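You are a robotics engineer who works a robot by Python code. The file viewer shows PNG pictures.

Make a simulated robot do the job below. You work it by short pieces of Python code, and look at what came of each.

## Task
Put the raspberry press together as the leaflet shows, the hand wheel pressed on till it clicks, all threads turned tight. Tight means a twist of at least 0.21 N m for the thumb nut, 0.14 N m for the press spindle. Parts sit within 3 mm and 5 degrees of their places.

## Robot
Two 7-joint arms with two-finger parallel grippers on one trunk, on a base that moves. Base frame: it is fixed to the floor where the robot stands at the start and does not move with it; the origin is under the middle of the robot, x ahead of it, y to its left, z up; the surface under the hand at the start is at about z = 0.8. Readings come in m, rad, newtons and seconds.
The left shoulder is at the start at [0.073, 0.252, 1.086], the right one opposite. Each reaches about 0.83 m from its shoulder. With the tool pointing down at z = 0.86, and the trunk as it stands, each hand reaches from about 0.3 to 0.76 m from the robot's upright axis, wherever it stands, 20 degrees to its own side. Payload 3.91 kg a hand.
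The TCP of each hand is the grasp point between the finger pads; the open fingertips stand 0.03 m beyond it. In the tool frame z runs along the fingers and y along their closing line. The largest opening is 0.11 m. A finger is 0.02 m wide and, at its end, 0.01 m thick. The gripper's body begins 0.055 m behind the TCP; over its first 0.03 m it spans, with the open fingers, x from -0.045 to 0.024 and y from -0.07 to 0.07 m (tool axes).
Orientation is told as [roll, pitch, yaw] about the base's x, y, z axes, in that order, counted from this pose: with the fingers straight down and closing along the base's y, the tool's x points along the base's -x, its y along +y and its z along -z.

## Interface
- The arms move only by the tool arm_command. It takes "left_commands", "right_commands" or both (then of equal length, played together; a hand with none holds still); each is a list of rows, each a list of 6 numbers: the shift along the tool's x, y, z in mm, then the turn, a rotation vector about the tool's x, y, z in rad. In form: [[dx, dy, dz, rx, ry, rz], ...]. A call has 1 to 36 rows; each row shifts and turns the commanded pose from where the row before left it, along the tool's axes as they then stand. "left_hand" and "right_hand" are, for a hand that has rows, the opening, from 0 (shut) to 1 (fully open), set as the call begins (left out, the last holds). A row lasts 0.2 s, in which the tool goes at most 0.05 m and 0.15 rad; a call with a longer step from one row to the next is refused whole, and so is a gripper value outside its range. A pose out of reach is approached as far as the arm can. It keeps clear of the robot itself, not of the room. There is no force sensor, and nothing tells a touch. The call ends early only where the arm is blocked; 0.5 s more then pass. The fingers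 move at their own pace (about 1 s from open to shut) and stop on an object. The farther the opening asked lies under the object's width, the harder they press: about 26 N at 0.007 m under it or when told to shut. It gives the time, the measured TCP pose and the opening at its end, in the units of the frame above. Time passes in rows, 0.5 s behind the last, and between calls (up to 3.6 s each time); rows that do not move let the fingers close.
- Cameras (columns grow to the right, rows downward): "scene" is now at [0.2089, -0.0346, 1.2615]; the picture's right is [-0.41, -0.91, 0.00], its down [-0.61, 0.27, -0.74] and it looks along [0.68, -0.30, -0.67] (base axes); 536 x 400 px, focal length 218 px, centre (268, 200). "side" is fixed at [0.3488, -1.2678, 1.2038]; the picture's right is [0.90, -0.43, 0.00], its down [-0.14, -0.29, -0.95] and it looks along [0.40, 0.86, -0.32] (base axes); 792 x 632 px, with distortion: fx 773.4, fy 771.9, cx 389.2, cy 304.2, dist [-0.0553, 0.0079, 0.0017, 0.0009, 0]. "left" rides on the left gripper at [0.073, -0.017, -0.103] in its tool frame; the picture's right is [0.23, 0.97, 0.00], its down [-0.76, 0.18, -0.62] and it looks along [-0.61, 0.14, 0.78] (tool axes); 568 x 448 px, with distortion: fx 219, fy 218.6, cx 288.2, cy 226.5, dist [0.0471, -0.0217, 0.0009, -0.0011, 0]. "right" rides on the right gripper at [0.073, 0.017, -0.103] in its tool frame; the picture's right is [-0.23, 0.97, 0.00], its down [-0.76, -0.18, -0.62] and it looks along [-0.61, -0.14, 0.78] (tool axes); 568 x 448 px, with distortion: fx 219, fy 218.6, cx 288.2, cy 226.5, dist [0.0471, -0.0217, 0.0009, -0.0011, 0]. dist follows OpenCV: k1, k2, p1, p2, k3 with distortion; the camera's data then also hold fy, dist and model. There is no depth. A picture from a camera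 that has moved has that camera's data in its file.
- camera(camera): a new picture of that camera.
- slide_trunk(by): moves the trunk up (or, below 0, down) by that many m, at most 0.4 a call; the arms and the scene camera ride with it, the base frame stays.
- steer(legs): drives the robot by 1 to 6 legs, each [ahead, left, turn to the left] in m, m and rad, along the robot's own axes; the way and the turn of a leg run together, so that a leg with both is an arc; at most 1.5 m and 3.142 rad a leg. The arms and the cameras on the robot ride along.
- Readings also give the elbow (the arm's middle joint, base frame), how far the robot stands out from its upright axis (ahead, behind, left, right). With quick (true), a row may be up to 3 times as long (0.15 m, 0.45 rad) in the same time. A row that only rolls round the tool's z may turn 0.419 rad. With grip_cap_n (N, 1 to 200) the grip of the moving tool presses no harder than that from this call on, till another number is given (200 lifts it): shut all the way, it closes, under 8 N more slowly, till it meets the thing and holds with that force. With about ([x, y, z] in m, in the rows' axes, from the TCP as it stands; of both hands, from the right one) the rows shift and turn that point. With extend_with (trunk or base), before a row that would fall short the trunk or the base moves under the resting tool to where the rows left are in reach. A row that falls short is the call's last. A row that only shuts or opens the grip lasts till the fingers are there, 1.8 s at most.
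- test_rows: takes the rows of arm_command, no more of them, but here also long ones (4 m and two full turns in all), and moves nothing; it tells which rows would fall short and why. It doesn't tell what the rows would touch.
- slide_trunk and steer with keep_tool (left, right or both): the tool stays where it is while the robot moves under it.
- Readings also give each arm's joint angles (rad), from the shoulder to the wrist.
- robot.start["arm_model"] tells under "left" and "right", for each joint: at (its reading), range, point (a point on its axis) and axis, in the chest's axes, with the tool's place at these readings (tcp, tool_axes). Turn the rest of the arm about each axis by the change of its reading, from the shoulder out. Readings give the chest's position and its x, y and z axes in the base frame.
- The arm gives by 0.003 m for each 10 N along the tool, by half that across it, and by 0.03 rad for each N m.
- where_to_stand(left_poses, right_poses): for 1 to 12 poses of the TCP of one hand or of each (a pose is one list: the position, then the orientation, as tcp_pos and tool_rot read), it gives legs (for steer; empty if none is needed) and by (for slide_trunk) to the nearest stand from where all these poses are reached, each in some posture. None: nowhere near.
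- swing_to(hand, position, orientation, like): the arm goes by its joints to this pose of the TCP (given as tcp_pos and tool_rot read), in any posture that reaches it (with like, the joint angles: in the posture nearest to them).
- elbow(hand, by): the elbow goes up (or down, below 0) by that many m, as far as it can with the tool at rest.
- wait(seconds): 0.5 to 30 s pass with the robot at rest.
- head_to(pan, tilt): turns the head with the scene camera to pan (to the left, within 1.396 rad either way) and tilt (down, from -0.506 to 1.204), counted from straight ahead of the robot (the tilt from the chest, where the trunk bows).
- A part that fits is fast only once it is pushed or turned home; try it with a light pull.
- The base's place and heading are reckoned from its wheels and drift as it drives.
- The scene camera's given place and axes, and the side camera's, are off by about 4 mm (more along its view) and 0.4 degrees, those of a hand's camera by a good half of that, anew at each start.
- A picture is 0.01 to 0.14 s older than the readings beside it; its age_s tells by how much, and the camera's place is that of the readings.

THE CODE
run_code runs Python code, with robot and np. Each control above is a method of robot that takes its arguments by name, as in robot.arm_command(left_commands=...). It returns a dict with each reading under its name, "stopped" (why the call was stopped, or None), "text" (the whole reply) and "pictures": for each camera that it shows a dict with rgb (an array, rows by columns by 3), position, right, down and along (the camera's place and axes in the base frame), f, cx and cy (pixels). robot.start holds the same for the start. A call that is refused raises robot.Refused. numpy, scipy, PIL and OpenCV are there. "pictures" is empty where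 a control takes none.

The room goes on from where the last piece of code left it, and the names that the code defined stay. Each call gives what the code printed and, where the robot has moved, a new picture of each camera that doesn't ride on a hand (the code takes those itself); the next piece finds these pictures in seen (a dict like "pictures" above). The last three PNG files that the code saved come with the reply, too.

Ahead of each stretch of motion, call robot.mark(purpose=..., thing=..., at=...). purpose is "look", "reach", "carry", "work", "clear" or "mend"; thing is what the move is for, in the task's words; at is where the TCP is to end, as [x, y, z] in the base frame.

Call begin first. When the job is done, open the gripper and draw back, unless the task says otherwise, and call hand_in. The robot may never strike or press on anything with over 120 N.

Request:
begin()

```text
The code runs in /workdir/runs/start0.
clock: 0.0
left_tcp_pos: [0.4285, -0.0534, 1.1176]
left_tool_rot: [-0.001, -0.002, 0.001]
left_opening: 0.1102
left_joint angles: [2.351, 0.003, -1.173, 1.457, -1.354, 1.984, -1.592]
left_elbow: [0.395, 0.2241, 1.1772]
right_tcp_pos: [0.3215, -0.4355, 1.1599]
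right_tool_rot: [-0.001, -0.003, 0.0]
right_opening: 0.1101
right_joint angles: [0.817, 1.986, 0.298, 1.962, 2.203, -1.913, 0.508]
right_elbow: [0.0618, -0.5561, 1.2285]
trunk travel left (down, up): [-0.35, 0.164]
robot x, y, heading: [0.0009, -0.001, -0.003]
stands out: [0.483, 0.306, 0.316, 0.631]
chest position: [0.056, 0.0003, 1.096]
chest axes: [[0.8595, 0.0, -0.5112], [0.0, 1.0, 0.0], [0.5112, 0.0, 0.8595]]
head pan, tilt: [-0.422, 0.735]
at 0 s; pictures: scene, side
```

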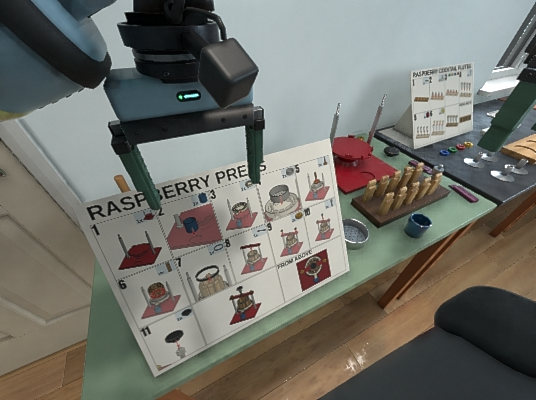

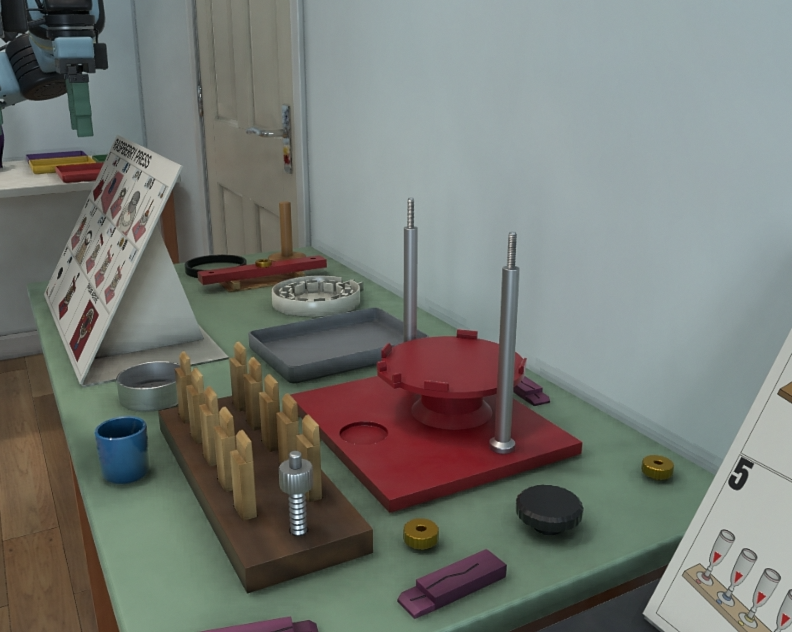

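```python
import json, cv2
from PIL import Image
print(robot.start.keys())
print(robot.start['arm_model'])
print([m for m in dir(robot) if not m.startswith('_')])
P={}
for c in ['scene','side','left','right']:
    r=robot.camera(camera=c)
    p=r['pictures'][c]
    P[c]=p
    print(c,{k:(v if k!='rgb' else v.shape) for k,v in p.items()})
def save(p,name,s=2,box=None):
    im=p['rgb'] if isinstance(p,dict) else p
    if box: im=im[box[1]:box[3],box[0]:box[2]]
    im=cv2.resize(im,None,fx=s,fy=s,interpolation=cv2.INTER_CUBIC)
    Image.fromarray(im).save(name)
save(P['left'],'l.png',2)
save(P['right'],'r.png',2)
save(P['scene'],'s.png',4,(70,130,370,390))
```

```text
dict_keys(['stopped', 'text', 'clock', 'left_tcp_pos', 'left_tool_rot', 'left_opening', 'left_joint angles', 'left_elbow', 'right_tcp_pos', 'right_tool_rot', 'right_opening', 'right_joint angles', 'right_elbow', 'trunk travel left (down, up)', 'robot x, y, heading', 'stands out', 'chest position', 'chest axes', 'head pan, tilt', 'pictures', 'arm_model'])
{'left': {'at': [2.35113, 0.00332, -1.17304, 1.45752, -1.3549, 1.98426, -1.59244], 'range': [[-1.15192, 2.96706], [-0.40143, 2.56563], [-2.56563, 2.56563], [0.03491, 2.51327], [-2.86234, 2.86234], [-2.00713, 2.00713], [-3.00197, 3.00197]], 'point': [[0.02, 0.182, 0.0], [0.02, 0.252, 0.0], [0.091, 0.2523, 0.0702], [0.2484, 0.2254, 0.2425], [0.252, 0.1386, 0.2974], [0.2126, -0.0526, 0.3716], [0.2408, -0.0526, 0.3244]], 'axis': [[0.0, -1.0, 0.0], [-0.7036, 0.0, 0.7106], [-0.7106, -0.0032, -0.7036], [0.6495, -0.3874, -0.6543], [0.1884, 0.9156, -0.3552], [0.8587, 0.0219, 0.512], [-0.5121, -0.0003, 0.8589]], 'slides': [False, False, False, False, False, False, False], 'tcp': [0.3099, -0.0526, 0.2084], 'tool_axes': [[-0.8589, -0.0002, -0.5121], [-0.0003, 1.0, 0.0001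], [0.5121, 0.0003, -0.8589]]}, 'right': {'at': [0.81681, 1.98601, 0.29863, 1.96175, 2.20226, -1.91218, 0.50754], 'range': [[-1.15192, 2.96706], [-0.40143, 2.56563], [-2.56563, 2.56563], [0.03491, 2.51327], [-2.86234, 2.86234], [-2.00713, 2.00713], [-3.00197, 3.00197]], 'point': [[0.02, -0.182, 0.0], [0.02, -0.252, 0.0], [-0.0094, -0.3434, 0.0276], [-0.0641, -0.553, 0.1183], [-0.0144, -0.5319, 0.2058], [0.0974, -0.4362, 0.354], [0.1256, -0.4362, 0.3068]], 'axis': [[0.0, -1.0, 0.0], [-0.6845, 0.0, -0.729], [-0.2941, -0.915, 0.2761], [-0.8389, 0.3855, 0.3841], [0.5354, 0.4584, 0.7093], [0.4166, -0.8739, 0.2504], [0.513, -0.0014, -0.8584]], 'slides': [False, False, False, False, False, False, False], 'tcp': [0.1949, -0.4364, 0.1909], 'tool_axes': [[-0.8584, 0.0, -0.513], [0.0007, 1.0, -0.0012], [0.513, -0.0014, -0.8584]]}}
['Refused', 'start']
scene {'position': array([ 0.2089, -0.0346,  1.2615]), 'right': array([-0.4098, -0.9122,  0.    ]), 'down': array([-0.6119,  0.2749, -0.7416]), 'along': array([ 0.6765, -0.3039, -0.6708]), 'f': 218.2, 'cx': 268.0, 'cy': 200.0, 'age_s': 0.091, 'rgb': (400, 536, 3)}
side {'position': array([ 0.3488, -1.2678,  1.2038]), 'right': array([ 0.9042, -0.427 ,  0.    ]), 'down': array([-0.136 , -0.2879, -0.9479]), 'along': array([ 0.4048,  0.8572, -0.3184]), 'f': 773.4, 'cx': 389.2, 'cy': 304.2, 'fy': 771.9, 'dist': array([-0.0553,  0.0079,  0.0017,  0.0009,  0.    ]), 'model': 'radial', 'age_s': 0.1, 'rgb': (632, 792, 3)}
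left {'position': array([ 0.3546, -0.0692,  1.2204]), 'right': array([-2.281e-01,  9.736e-01,  6.000e-04]), 'down': array([0.7608, 0.1779, 0.6242]), 'along': array([ 0.6076,  0.1429, -0.7812]), 'f': 219.0, 'cx': 288.2, 'cy': 226.5, 'fy': 218.6, 'dist': array([ 0.0471, -0.0217,  0.0009, -0.0011,  0.    ]), 'model': 'radial', 'age_s': 0.11, 'rgb': (448, 568, 3)}
right {'position': array([ 0.2477, -0.4187,  1.2616]), 'right': array([ 0.2278,  0.9737, -0.0025]), 'down': array([ 0.7598, -0.1762,  0.6259]), 'along': array([ 0.609 , -0.1444, -0.78  ]), 'f': 219.0, 'cx': 288.2, 'cy': 226.5, 'fy': 218.6, 'dist': array([ 0.0471, -0.0217,  0.0009, -0.0011,  0.    ]), 'model': 'radial', 'age_s': 0.102, 'rgb': (448, 568, 3)}
at 0 s; pictures: l.png, r.png, s.png
```

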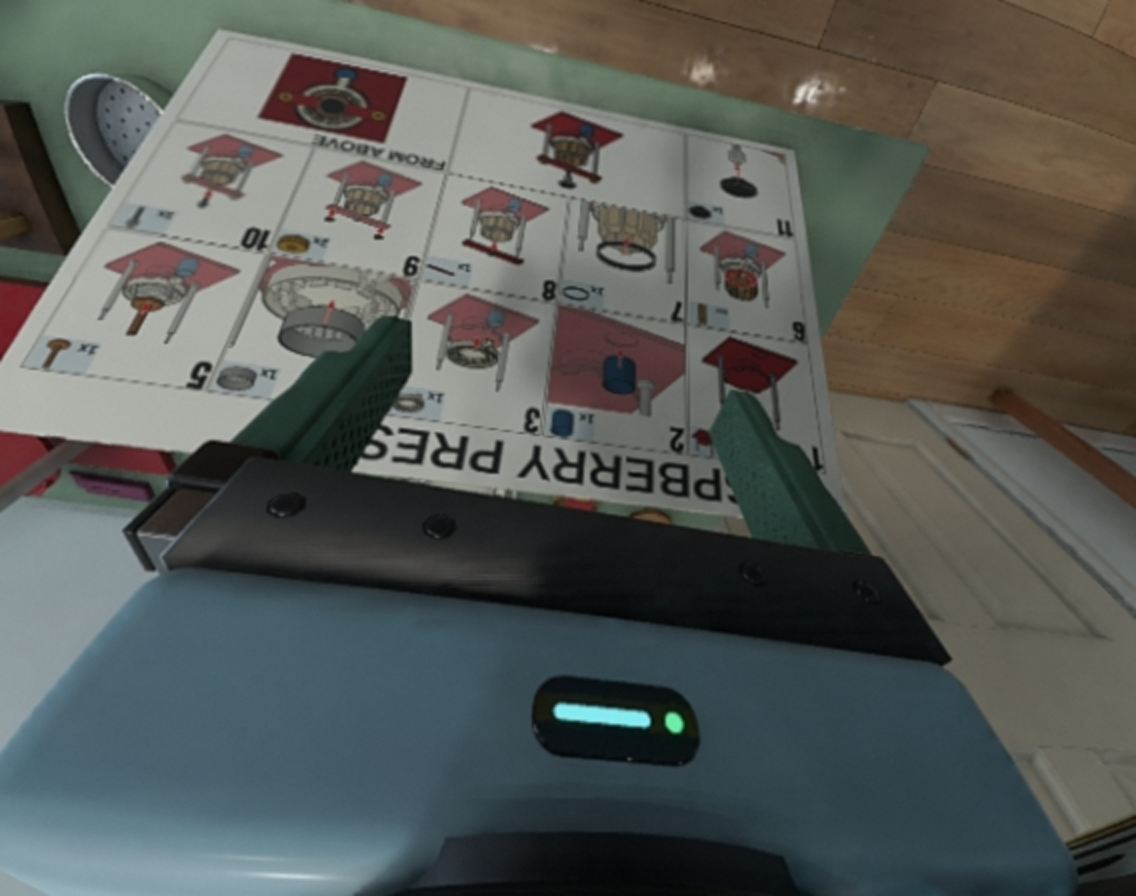

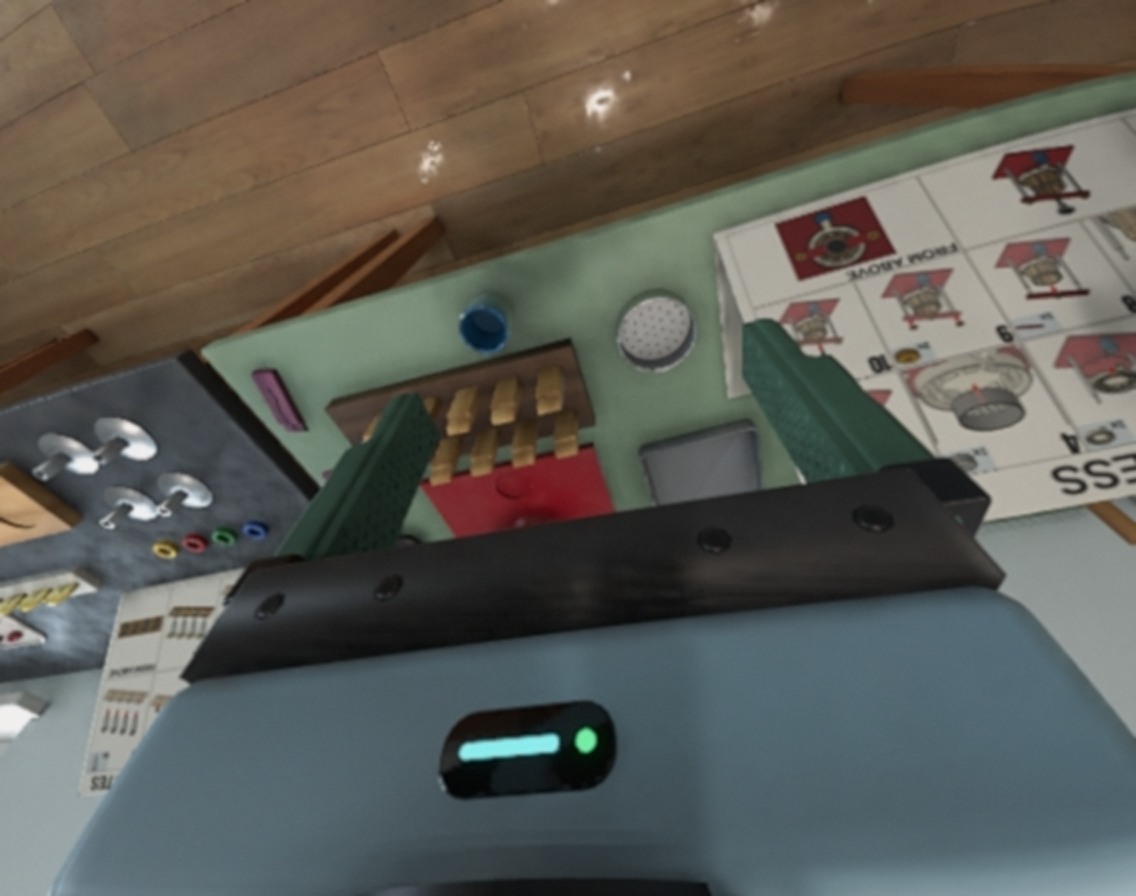

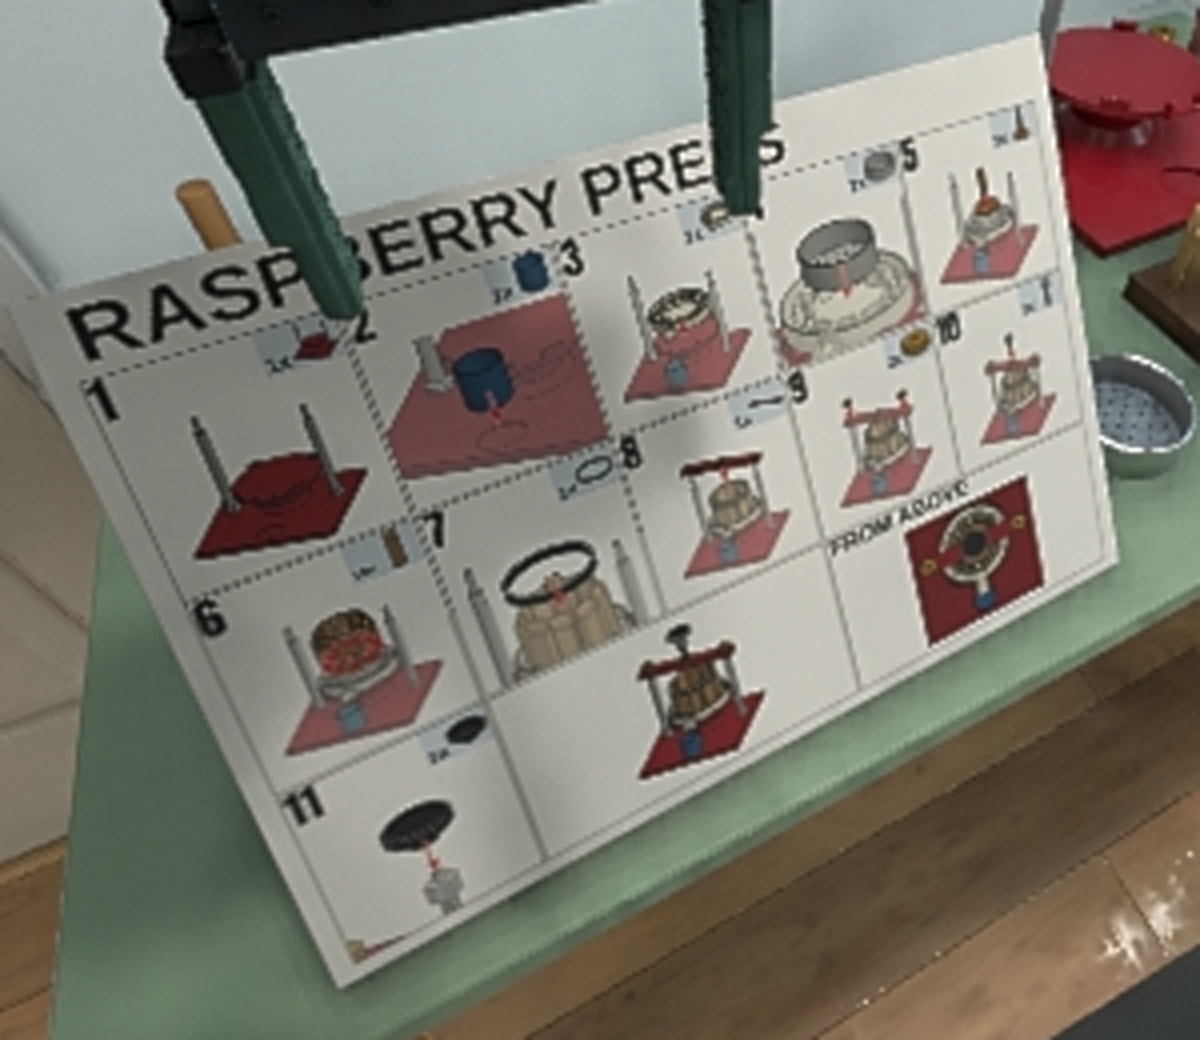

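```python
def avg(c,n=6):
    ims=[]
    for i in range(n):
        p=robot.camera(camera=c)['pictures'][c]; ims.append(p['rgb'].astype(float))
    p=dict(p); p['rgb']=np.clip(np.mean(ims,0),0,255).astype(np.uint8); return p
P0={c:avg(c) for c in ['scene','side','left','right']}
save(P0['side'],'a.png',5,(170,180,400,340))
save(P0['side'],'b.png',3,(80,180,700,632))
im=P0['left']['rgb'][::-1,::-1]
save(im,'c.png',3.5,(130,190,568,448))
```

```text
at 0 s; pictures: a.png, b.png, c.png
```

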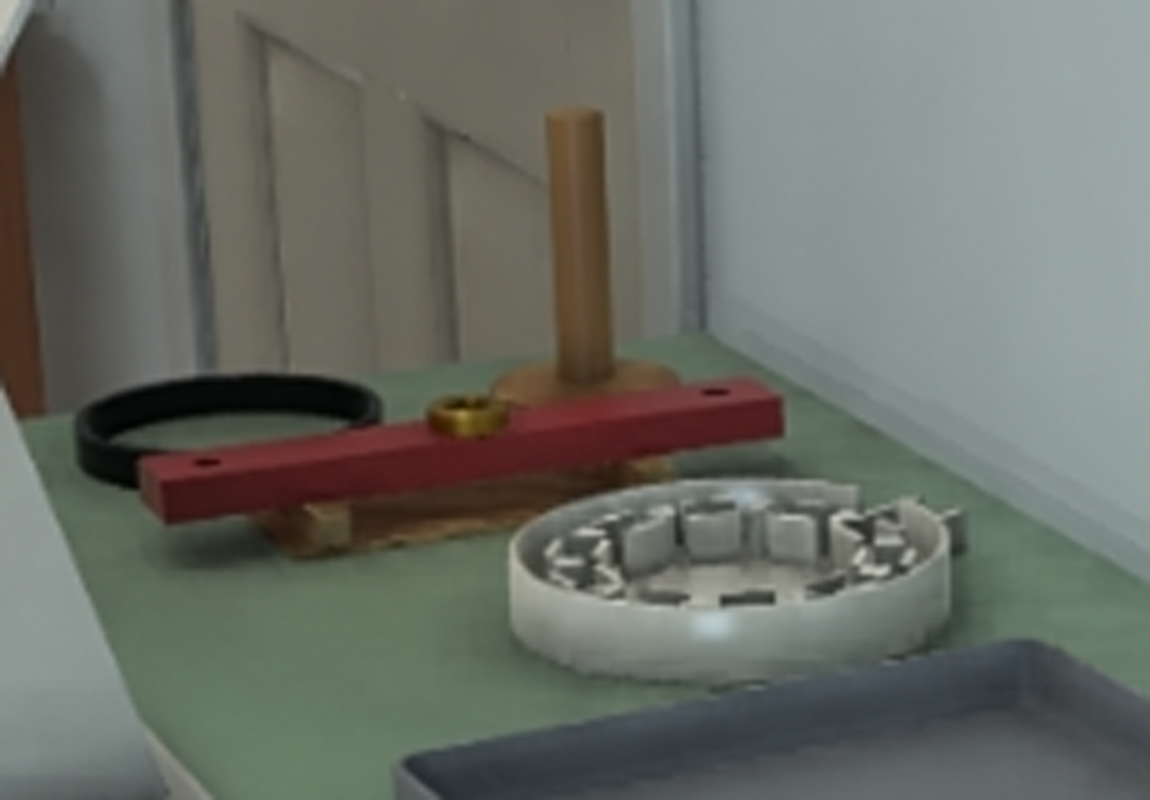

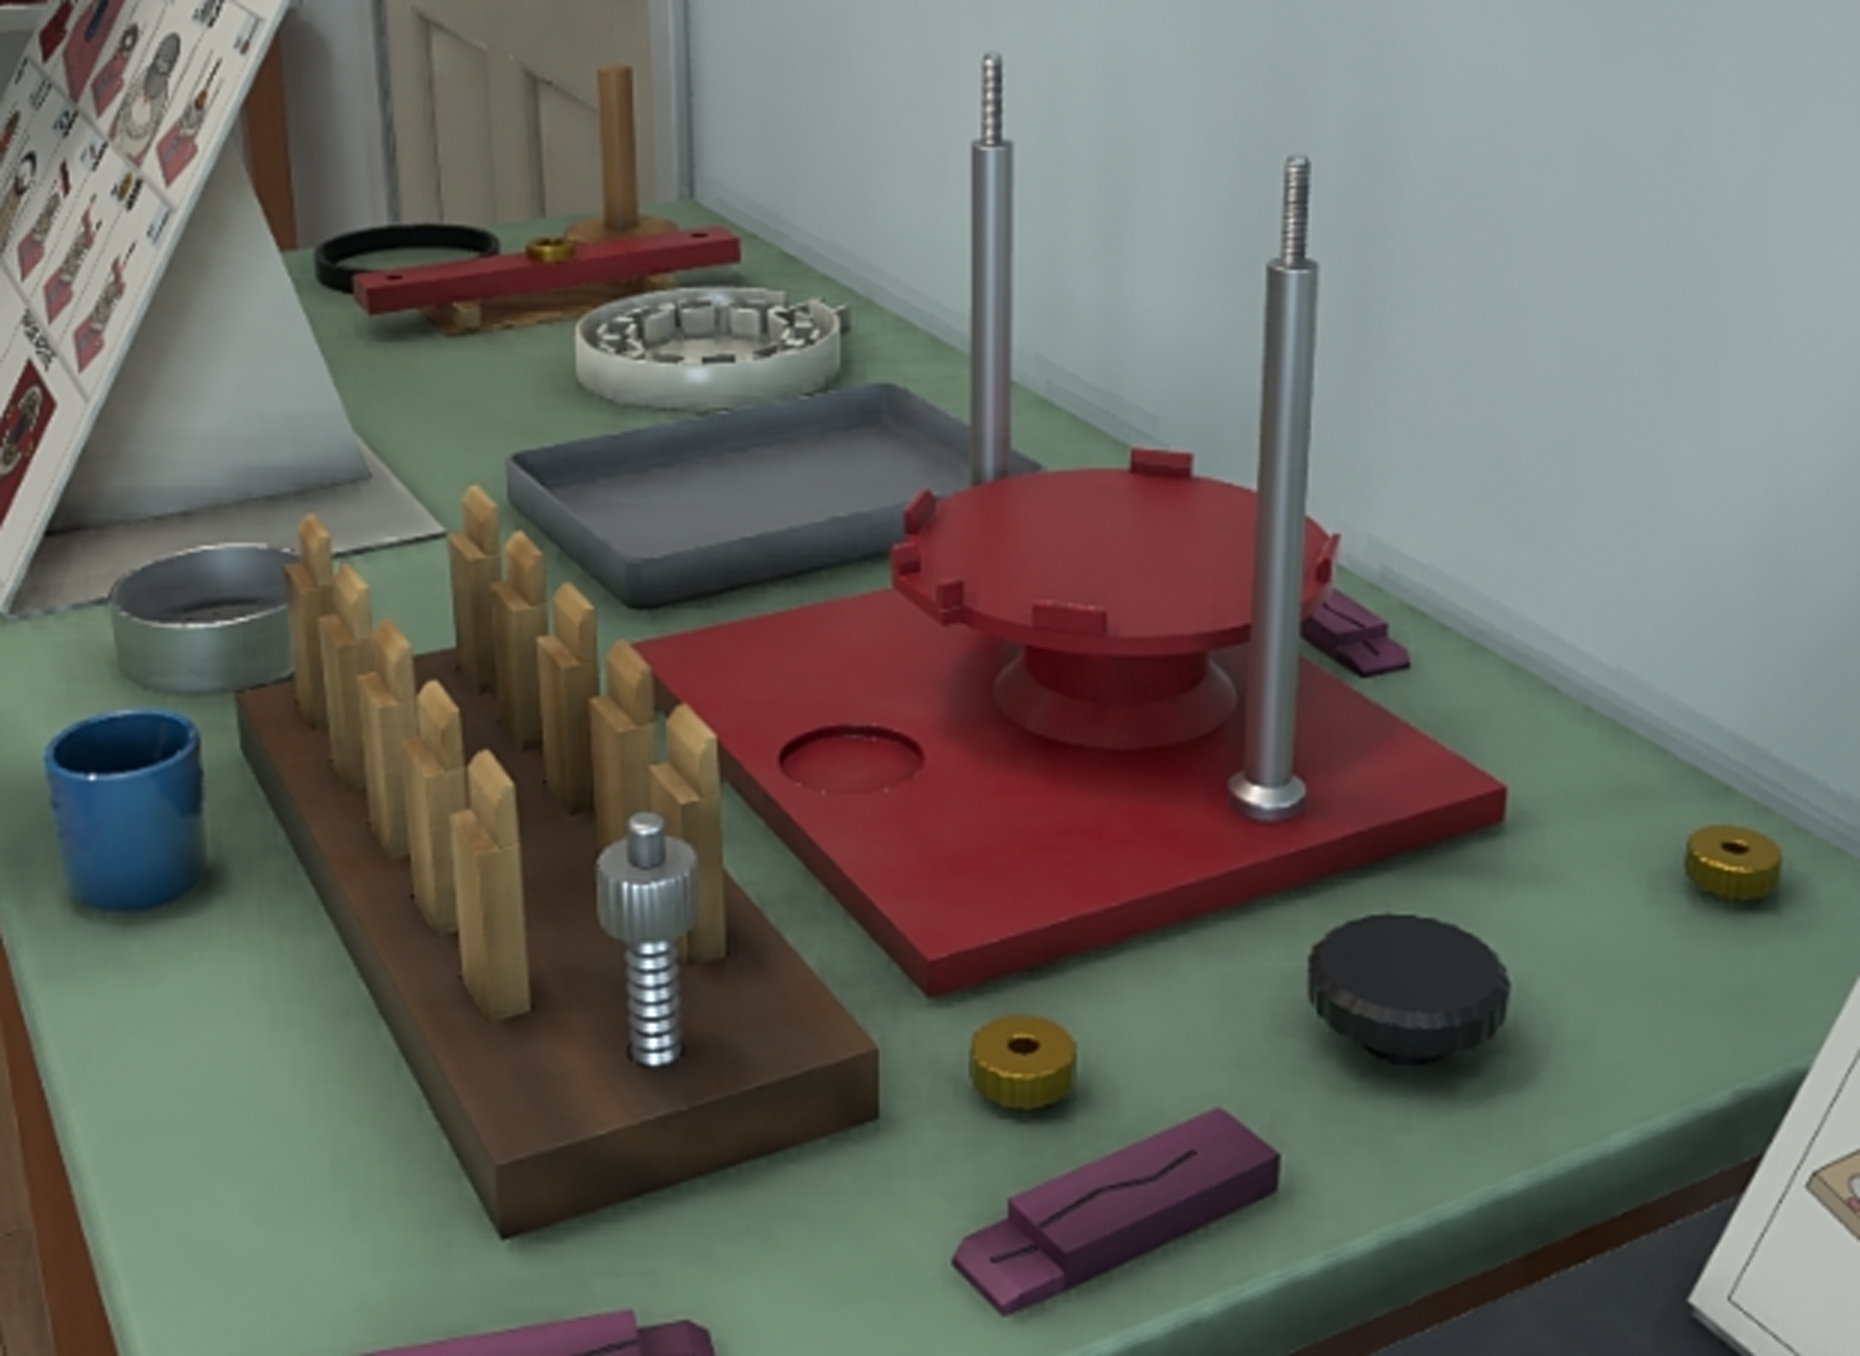

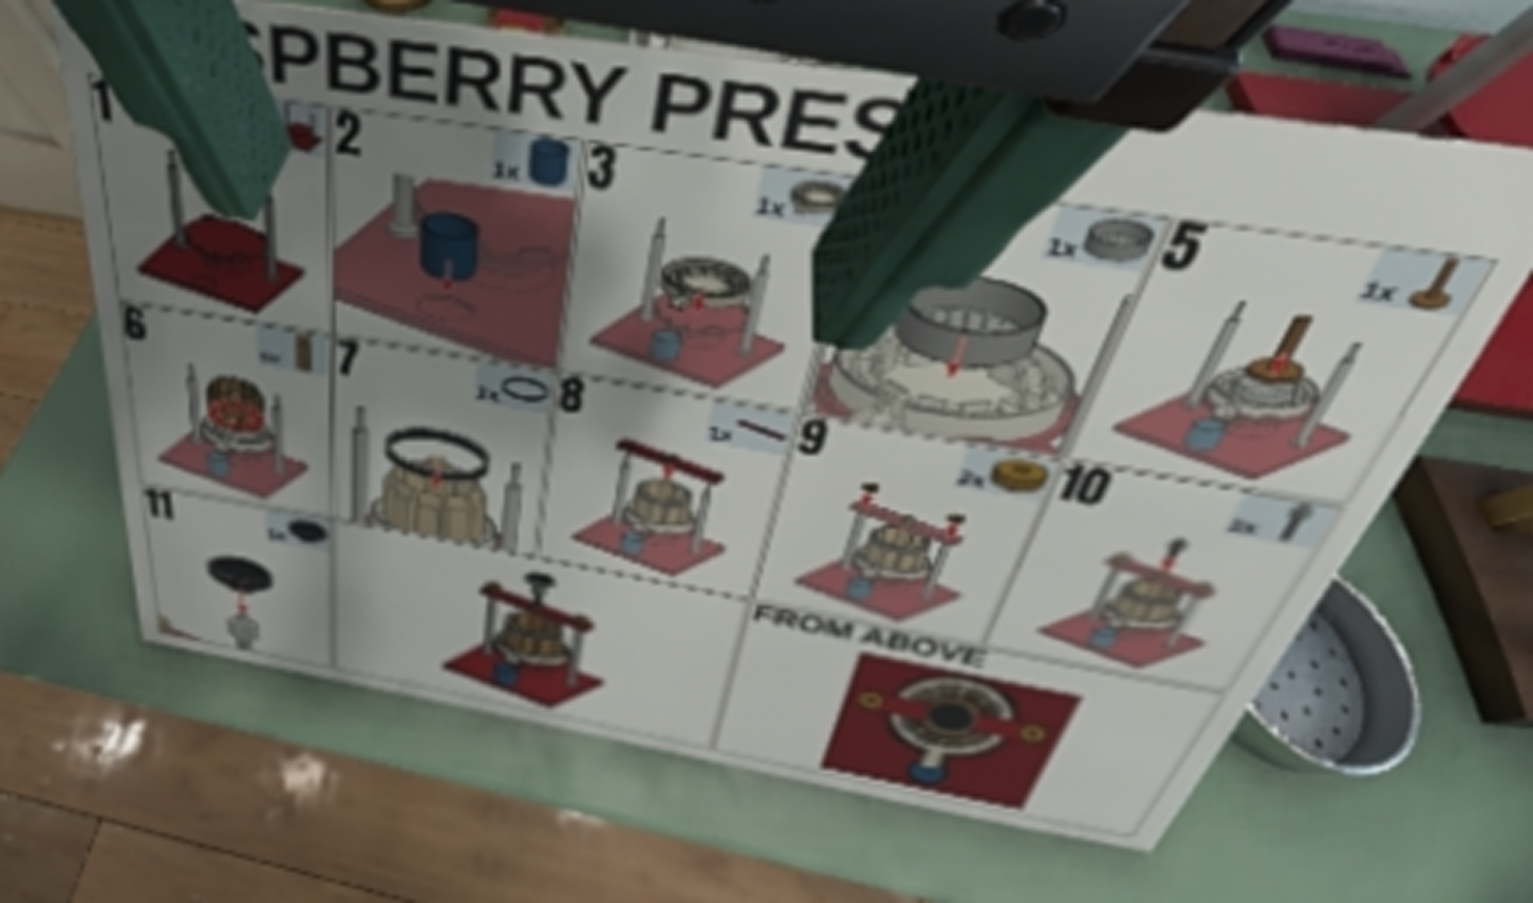

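```python
src='''
import numpy as np, cv2
from PIL import Image, ImageDraw
from scipy.spatial.transform import Rotation as Rot
from scipy.optimize import least_squares
def camR(p): return np.array([p['right'],p['down'],p['along']]).T
def K(p): return np.array([[p['f'],0,p['cx']],[0,p.get('fy',p['f']),p['cy']],[0,0,1.]])
def D(p): return np.array(p.get('dist',np.zeros(5)),float)
def proj(p,X):
    X=np.asarray(X,float); one=X.ndim==1
    c=(np.atleast_2d(X)-p['position'])@camR(p)
    x=c[:,0]/c[:,2]; y=c[:,1]/c[:,2]
    k1,k2,p1,p2,k3=D(p); r2=x*x+y*y
    g=1+k1*r2+k2*r2*r2+k3*r2**3
    xd=x*g+2*p1*x*y+p2*(r2+2*x*x); yd=y*g+p1*(r2+2*y*y)+2*p2*x*y
    uv=np.c_[p['f']*xd+p['cx'],p.get('fy',p['f'])*yd+p['cy']]
    return uv[0] if one else uv
def ray(p,uv):
    uv=np.asarray(uv,float); one=uv.ndim==1; uv=np.atleast_2d(uv)
    xd=(uv[:,0]-p['cx'])/p['f']; yd=(uv[:,1]-p['cy'])/p.get('fy',p['f'])
    k1,k2,p1,p2,k3=D(p); x=xd.copy(); y=yd.copy()
    for i in range(30):
        r2=x*x+y*y; g=1+k1*r2+k2*r2*r2+k3*r2**3
        x=(xd-2*p1*x*y-p2*(r2+2*x*x))/g; y=(yd-p1*(r2+2*y*y)-2*p2*x*y)/g
    d=np.c_[x,y,np.ones(len(x))]@camR(p).T
    d/=np.linalg.norm(d,axis=1)[:,None]
    return d[0] if one else d
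def onz(p,uv,z):
    d=ray(p,uv); t=(z-p['position'][2])/d[...,2]
    return p['position']+d*np.asarray(t)[...,None]
def tri(*obs):
    A=np.zeros((3,3)); b=np.zeros(3)
    for p,uv in obs:
        d=ray(p,uv); M=np.eye(3)-np.outer(d,d); A+=M; b+=M@p['position']
    X=np.linalg.solve(A,b)
    return X,[np.round(proj(p,X)-np.array(uv),1) for p,uv in obs]
def zoom(p,name,box=None,s=4,grid=10,pts=None,lines=None,gamma=1.0):
    im=p['rgb'] if isinstance(p,dict) else p
    if box is None: box=(0,0,im.shape[1],im.shape[0])
    box=[int(round(b)) for b in box]
    box=[max(box[0],0),max(box[1],0),min(box[2],im.shape[1]),min(box[3],im.shape[0])]
    c=im[box[1]:box[3],box[0]:box[2]]
    if gamma!=1: c=(255*(c/255.)**gamma).astype(np.uint8)
    c=cv2.resize(c,None,fx=s,fy=s,interpolation=cv2.INTER_CUBIC)
    I=Image.fromarray(c); d=ImageDraw.Draw(I)
    T=lambda u,v:((u-box[0]+.5)*s-.5,(v-box[1]+.5)*s-.5)
    if grid:
        for u in range((box[0]//grid+1)*grid,box[2],grid):
            x,_=T(u,0); d.line([(x,0),(x,6)],fill=(255,255,0)); d.text((x+2,6),str(u),fill=(255,255,0))
        for v in range((box[1]//grid+1)*grid,box[3],grid):
            _,y=T(0,v); d.line([(0,y),(6,y)],fill=(255,255,0)); d.text((8,y-5),str(v),fill=(255,255,0))
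    if pts is not None:
        for u,v in np.atleast_2d(pts):
            x,y=T(u,v); d.ellipse([x-1.5,y-1.5,x+1.5,y+1.5],fill=(0,255,255))
    if lines is not None:
        for L in lines:
            d.line([T(u,v) for u,v in L],fill=(0,255,255),width=1)
    if name: I.save(name)
    return I
def unz(box,s,xy):
    xy=np.asarray(xy,float); return (xy+.5)/s-.5+np.array(box[:2])
def circ(c,r,n=48):
    a=np.linspace(0,2*np.pi,n+1); return np.asarray(c)+np.c_[r*np.cos(a),r*np.sin(a),0*a]
'''
open('lib.py','w').write(src); exec(src)
np.set_printoptions(precision=4,suppress=True,linewidth=160)
zoom(P0['scene'],'a.png',(310,80,500,260),6)
zoom(P0['right'],'b.png',(110,130,400,290),5)
S=P0['side']
for n,uv in dict(cup=(122,476),sieve=(148,400),nut1=(421,545),nut2=(657,474),wheel=(549,528),tray=(316,305),beamrest=(263,286),hoop=(215,272),plate=(287,260),basecorner=(390,512),basecorner2=(581,455),rackc=(248,592),rackc2=(372,552),tabcorner=(311,246)).items():
    print(n,onz(S,uv,0.8))
```

```text
cup [ 0.3936 -0.5518  0.8   ]
sieve [ 0.4449 -0.3842  0.8   ]
nut1 [ 0.611  -0.7759  0.8   ]
nut2 [ 0.8763 -0.7752  0.8   ]
wheel [ 0.7243 -0.8028  0.8   ]
tray [ 0.7522 -0.1332  0.8   ]
beamrest [0.7038 0.0063 0.8   ]
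hoop [0.6475 0.1319 0.8   ]
plate [0.7968 0.155  0.8   ]
basecorner [ 0.6083 -0.72    0.8   ]
basecorner2 [ 0.8319 -0.7117  0.8   ]
rackc [ 0.4608 -0.7723  0.8   ]
rackc2 [ 0.5693 -0.7669  0.8   ]
tabcorner [0.8781 0.241  0.8   ]
at 0 s; pictures: a.png, b.png
```

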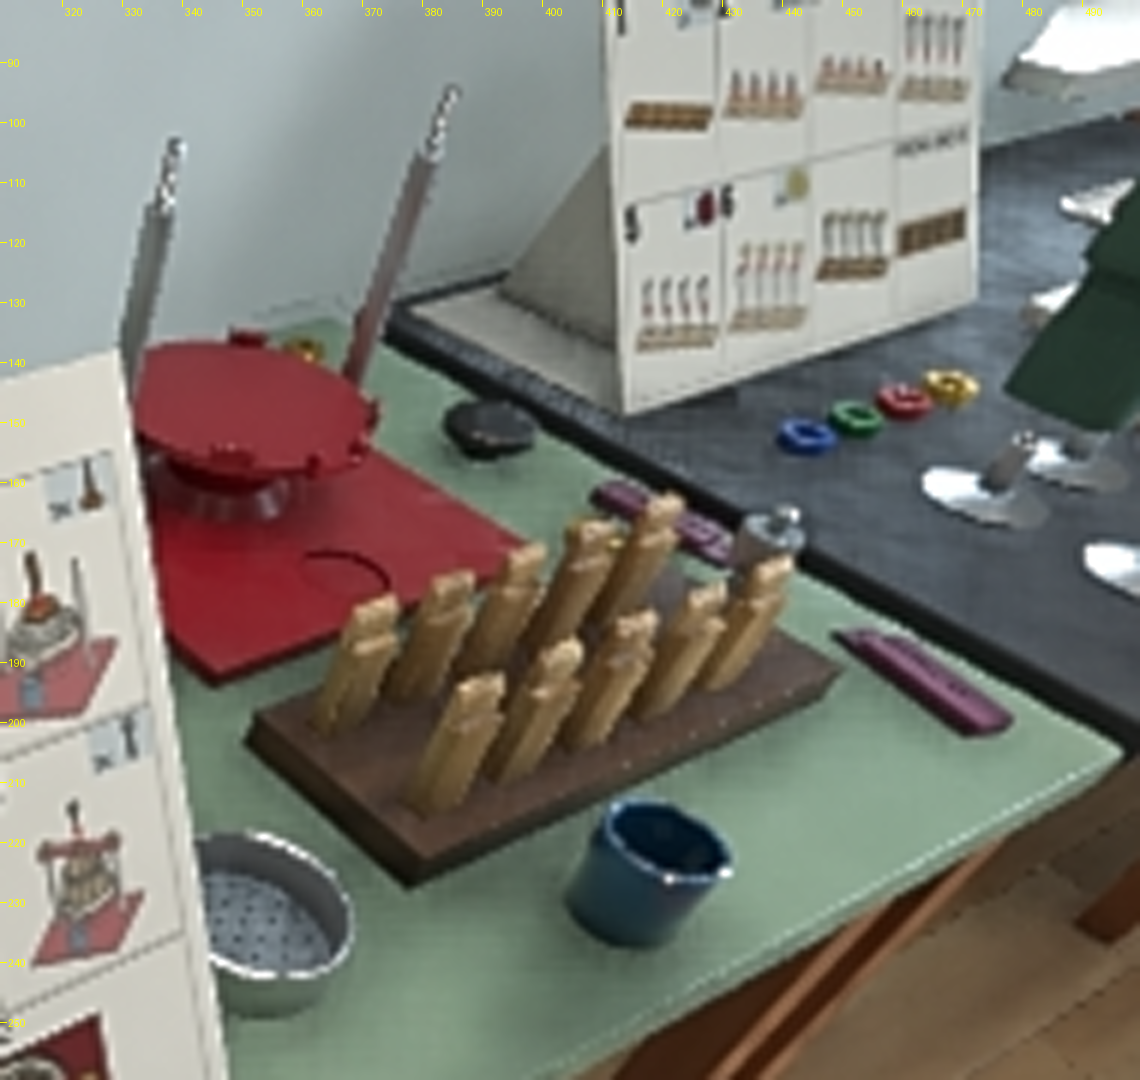

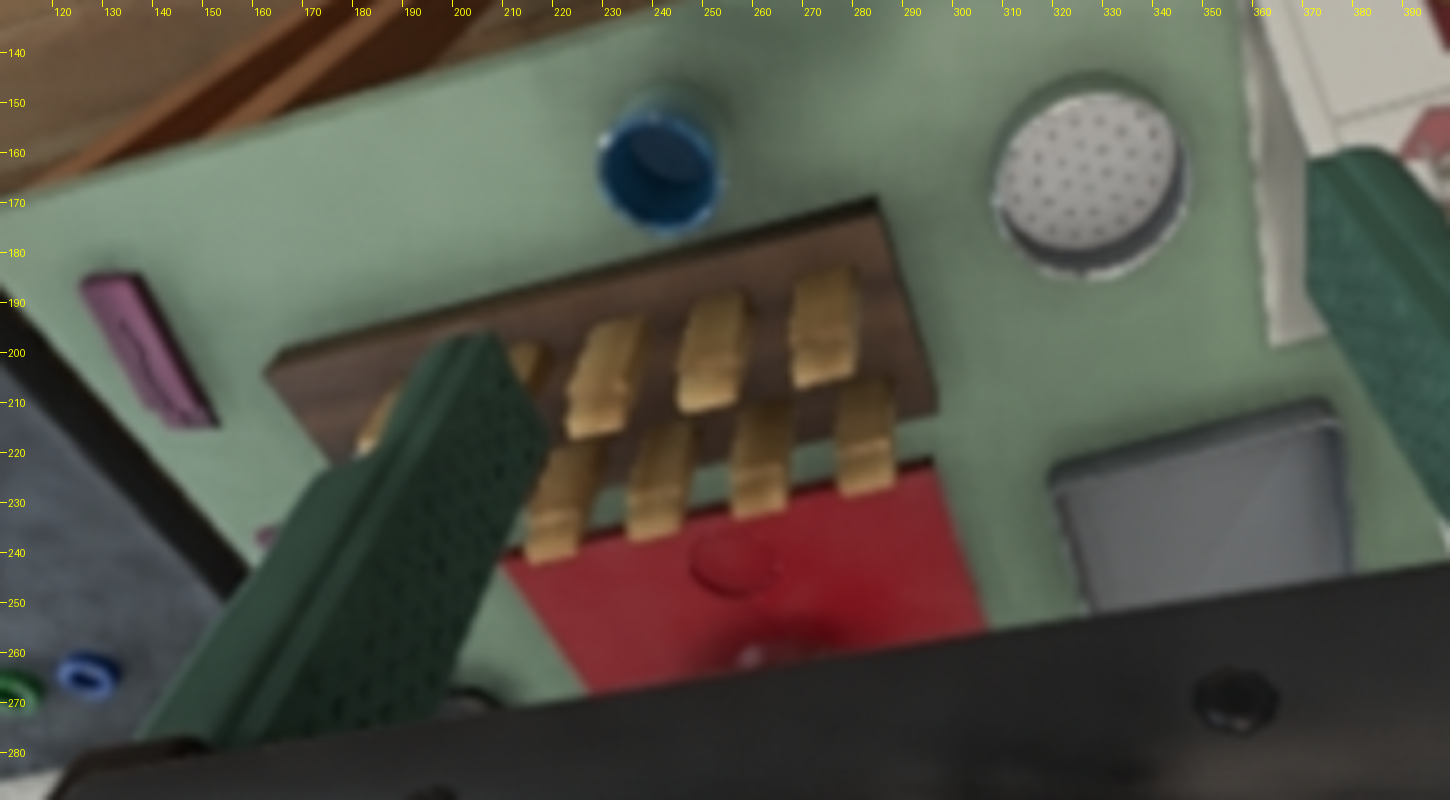

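```python
S=P0['side'];C=P0['scene'];Rr=P0['right'];L=P0['left']
s=lambda x,y:(S,unz((80,180),3,(x,y)))
c=lambda x,y:(C,unz((310,80),6,(x,y)))
r=lambda x,y:(Rr,unz((110,130),5,(x,y)))
for n,o in dict(postL=[s(991,56),c(177,141)],postR=[s(1296,158),c(452,89)],
  shL=[s(992,145),c(162,205)],shR=[s(1292,265),c(428,155)],
  rackFLtop=[s(237,694),c(420,855),r(878,215)],rackFLbot=[s(241,748),c(410,888),r(877,197)],
  rackFRtop=[s(498,1163),c(840,670),r(264,372)],
  baseFLtop=[s(632,643),c(218,675),r(935,470)],
  cuptop=[s(124,744),c(667,843),r(659,174)],
  sievetop=[s(215,586),r(1089,183)],
  recess=[s(851,759),r(735,567)],
  spindle=[s(646,820),c(788,513)],
  wheel=[s(1408,962),c(490,422)],
  nut2=[s(1733,847),c(303,347)],
  st1=[s(313,515),c(483,677),r(823,380)],st2=[s(476,487),c(376,598),r(867,490)],
  st5=[s(484,752),c(775,560)],st10=[s(684,705),c(662,497)],
  ).items():
    print(n,*tri(*o))
# leaflet corners
l=lambda x,y:(L,unz((0,0),2,(x,y)))
c2=lambda x,y:(C,unz((70,130),4,(x,y)))
print(tri(c2(1120,562),l(221,29),(S,(81,385)),(Rr,(357,117))))
print(tri(c2(1040,33),(S,(182,164))))
print(tri(c2(340,990),l(795,148)))
print(tri(c2(10,300),(S,(118,135))))
```

```text
postL [ 0.7359 -0.5023  1.0409] [array([-0.1,  0.2]), array([-0. , -0.1])]
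postR [ 0.7441 -0.6921  1.0408] [array([-0.4,  0.9]), array([ 0. , -0.3])]
shL [ 0.737  -0.5027  1.0079] [array([ 0.3, -0.8]), array([0. , 0.3])]
shR [ 0.7448 -0.6914  1.0063] [array([-0.6,  1.2]), array([-0. , -0.4])]
rackFLtop [ 0.4455 -0.4713  0.8238] [array([0.1, 0.5]), array([0.6, 0.2]), array([0.6, 0.5])]
rackFLbot [ 0.4448 -0.4726  0.8028] [array([0.2, 0.2]), array([ 0.2, -0.2]), array([ 0.3, -0.2])]
rackFRtop [ 0.4582 -0.7722  0.8221] [array([-2.8,  2. ]), array([-0.5, -0.6]), array([0.1, 0.1])]
baseFLtop [ 0.5925 -0.4777  0.8163] [array([-1.6,  1.7]), array([-0.1, -0.4]), array([0.2, 0.5])]
cuptop [ 0.3969 -0.5478  0.8494] [array([-1.8,  1.5]), array([-0.2, -0.8]), array([ 0.4, -0. ])]
sievetop [ 0.45   -0.3832  0.83  ] [array([-1.7,  1.1]), array([0.3, 1.1])]
recess [ 0.6335 -0.5998  0.8169] [array([-0.6,  0.6]), array([0.1, 0.3])]
spindle [ 0.5102 -0.7464  0.8959] [array([-2.6,  2.4]), array([-0.5, -0.8])]
wheel [ 0.7203 -0.8028  0.8273] [array([-1.6,  2.1]), array([-0.2, -0.6])]
nut2 [ 0.8688 -0.7801  0.8173] [array([-0.5,  0.7]), array([-0. , -0.2])]
st1 [ 0.4733 -0.4996  0.8992] [array([-0.6,  1.3]), array([ 0.3, -0.5]), array([0.6, 0.1])]
st2 [ 0.5327 -0.4967  0.8995] [array([-0.2,  0.6]), array([0.4, 0.2]), array([0.5, 0.6])]
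st5 [ 0.4814 -0.6951  0.8988] [array([-1.5,  1.2]), array([-0.3, -0.5])]
st10 [ 0.5414 -0.6929  0.8998] [array([-1.,  1.]), array([-0.2, -0.4])]
(array([ 0.3742, -0.3141,  0.8033]), [array([-0.6, -0.1]), array([-2. , -0.5]), array([0.3, 0.7]), array([ 0.8, -0.8])])
(array([ 0.5222, -0.3068,  1.067 ]), [array([-0.1, -0.6]), array([-0.4,  0.9])])
(array([0.3467, 0.1017, 0.8115]), [array([ 1.8, -0.1]), array([1.4, 1.1])])
(array([0.4971, 0.1115, 1.0668]), [array([0.8, 1.7]), array([ 0.7, -1.2])])
at 0 s; pictures: none, as the robot has not moved
```

```python
for uv in [(250,0),(300,0),(400,0),(567,0),(462,73),(300,27),(440,63)]:
    print('L',uv,onz(L,uv,0.0),onz(L,uv,0.802))
for uv in [(0,0),(280,0),(567,0),(102,174),(350,100),(567,40)]:
    print('R',uv,onz(Rr,uv,0.0),onz(Rr,uv,0.802))
for uv in [(497,204),(200,385),(365,133)]:
    print('C',uv,onz(C,uv,0.802))
def wts(**k):
    try:
        r=robot.where_to_stand(**k); print(r['text'])
    except robot.Refused as e: print('ref',e)
wts(right_poses=[[0.394,-0.55,0.85,0,0,0],[0.634,-0.6,0.86,0,0,0]])
wts(left_poses=[[0.75,-0.13,0.83,0,0,0],[0.74,-0.6,0.9,0,0,0]])
wts(left_poses=[[0.8,0.155,0.88,0,0,0],[0.74,-0.6,0.96,0,0,0]])
wts(left_poses=[[0.8,0.155,0.88,0,0,0],[0.74,-0.6,0.96,0,0,0]],right_poses=[[0.87,-0.78,0.82,0,0,0],[0.45,-0.38,0.83,0,0,0]])
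wts(right_poses=[[0.87,-0.78,0.82,0,0,0],[0.45,-0.38,0.83,0,0,0],[0.74,-0.5,1.1,0,0,0],[0.74,-0.6,1.15,0,0,0]])
```

```text
L (250, 0) [ 0.2473 -0.2436  0.    ] [ 0.3178 -0.129   0.802 ]
L (300, 0) [ 0.2031 -0.0563  0.    ] [ 0.3027 -0.0648  0.802 ]
L (400, 0) [0.1139 0.3191 0.    ] [0.2721 0.0639 0.802 ]
L (567, 0) [-0.1049  0.9888  0.    ] [0.1971 0.2935 0.802 ]
L (462, 73) [0.261  0.7148 0.    ] [0.3225 0.1996 0.802 ]
L (300, 27) [ 0.2776 -0.0363  0.    ] [ 0.3282 -0.0579  0.802 ]
L (440, 63) [0.2517 0.5949 0.    ] [0.3193 0.1585 0.802 ]
R (0, 0) [-0.2428 -1.5549  0.    ] [ 0.069  -0.8326  0.802 ]
R (280, 0) [ 0.0971 -0.4191  0.    ] [ 0.1928 -0.4188  0.802 ]
R (567, 0) [0.3092 0.7639 0.    ] [0.2701 0.0121 0.802 ]
R (102, 174) [ 0.577  -1.6602  0.    ] [ 0.3677 -0.871   0.802 ]
R (350, 100) [ 0.5121 -0.1663  0.    ] [ 0.344  -0.3268  0.802 ]
R (567, 40) [0.4779 0.7926 0.    ] [0.3316 0.0226 0.802 ]
C (497, 204) [ 0.3668 -0.878   0.802 ]
C (200, 385) [0.3098 0.0409 0.802 ]
C (365, 133) [ 0.9164 -0.8578  0.802 ]
legs: [[0.075, -0.15, 0.0]]
by: -0.1
legs: [[0.3, -0.525, 0.0]]
by: 0.0
legs: [[0.225, -0.375, 0.0], [0.0, 0.0, -0.524]]
by: 0.0
legs: None
by: None
legs: [[0.225, -0.45, 0.0], [0.0, 0.0, 0.262]]
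by: 0.0
at 0 s; pictures: scene, side
```

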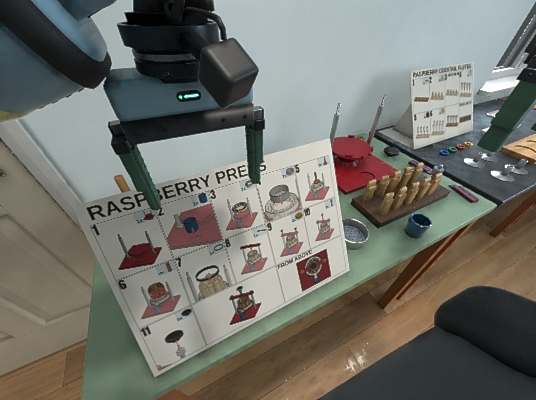

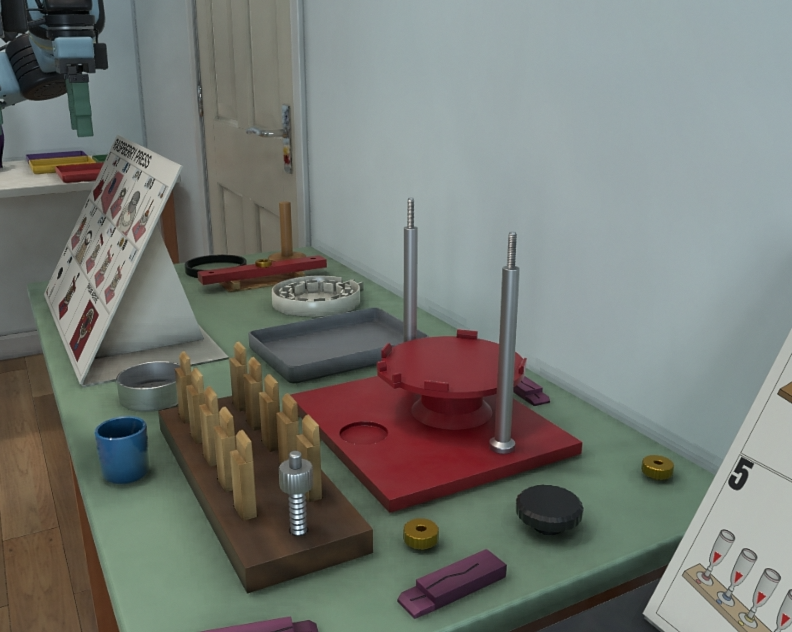

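```python
robot.mark(purpose='look',thing='room between the robot and the table',at=[0.4285,-0.0534,1.1176])
r=robot.head_to(pan=-0.2,tilt=1.2)
print(r['text'])
Cd=avg('scene',3)
print({k:v for k,v in Cd.items() if k!='rgb'})
zoom(Cd,'a.png',None,3,grid=50,gamma=0.7)
```

```text
clock: 1.3
left_tcp_pos: [0.4285, -0.0534, 1.1176]
left_tool_rot: [-0.001, -0.002, 0.001]
left_opening: 0.1102
left_joint angles: [2.351, 0.003, -1.173, 1.457, -1.354, 1.984, -1.592]
left_elbow: [0.395, 0.2241, 1.1772]
right_tcp_pos: [0.3215, -0.4355, 1.1599]
right_tool_rot: [-0.001, -0.003, 0.0]
right_opening: 0.1101
right_joint angles: [0.817, 1.986, 0.298, 1.962, 2.203, -1.913, 0.508]
right_elbow: [0.0618, -0.5561, 1.2285]
trunk travel left (down, up): [-0.35, 0.164]
robot x, y, heading: [0.0009, -0.001, -0.003]
stands out: [0.483, 0.306, 0.316, 0.631]
chest position: [0.056, 0.0003, 1.096]
chest axes: [[0.8595, 0.0, -0.5112], [0.0, 1.0, 0.0], [0.5112, 0.0, 0.8595]]
head pan, tilt: [-0.202, 1.199]
{'position': array([ 0.1872, -0.0113,  1.2283]), 'right': array([-0.2004, -0.9797,  0.    ]), 'down': array([-0.9126,  0.1867, -0.3638]), 'along': array([ 0.3565, -0.0729, -0.9315]), 'f': 218.2, 'cx': 268.0, 'cy': 200.0, 'age_s': 0.095}
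at 1 s; pictures: scene, side, a.png
```

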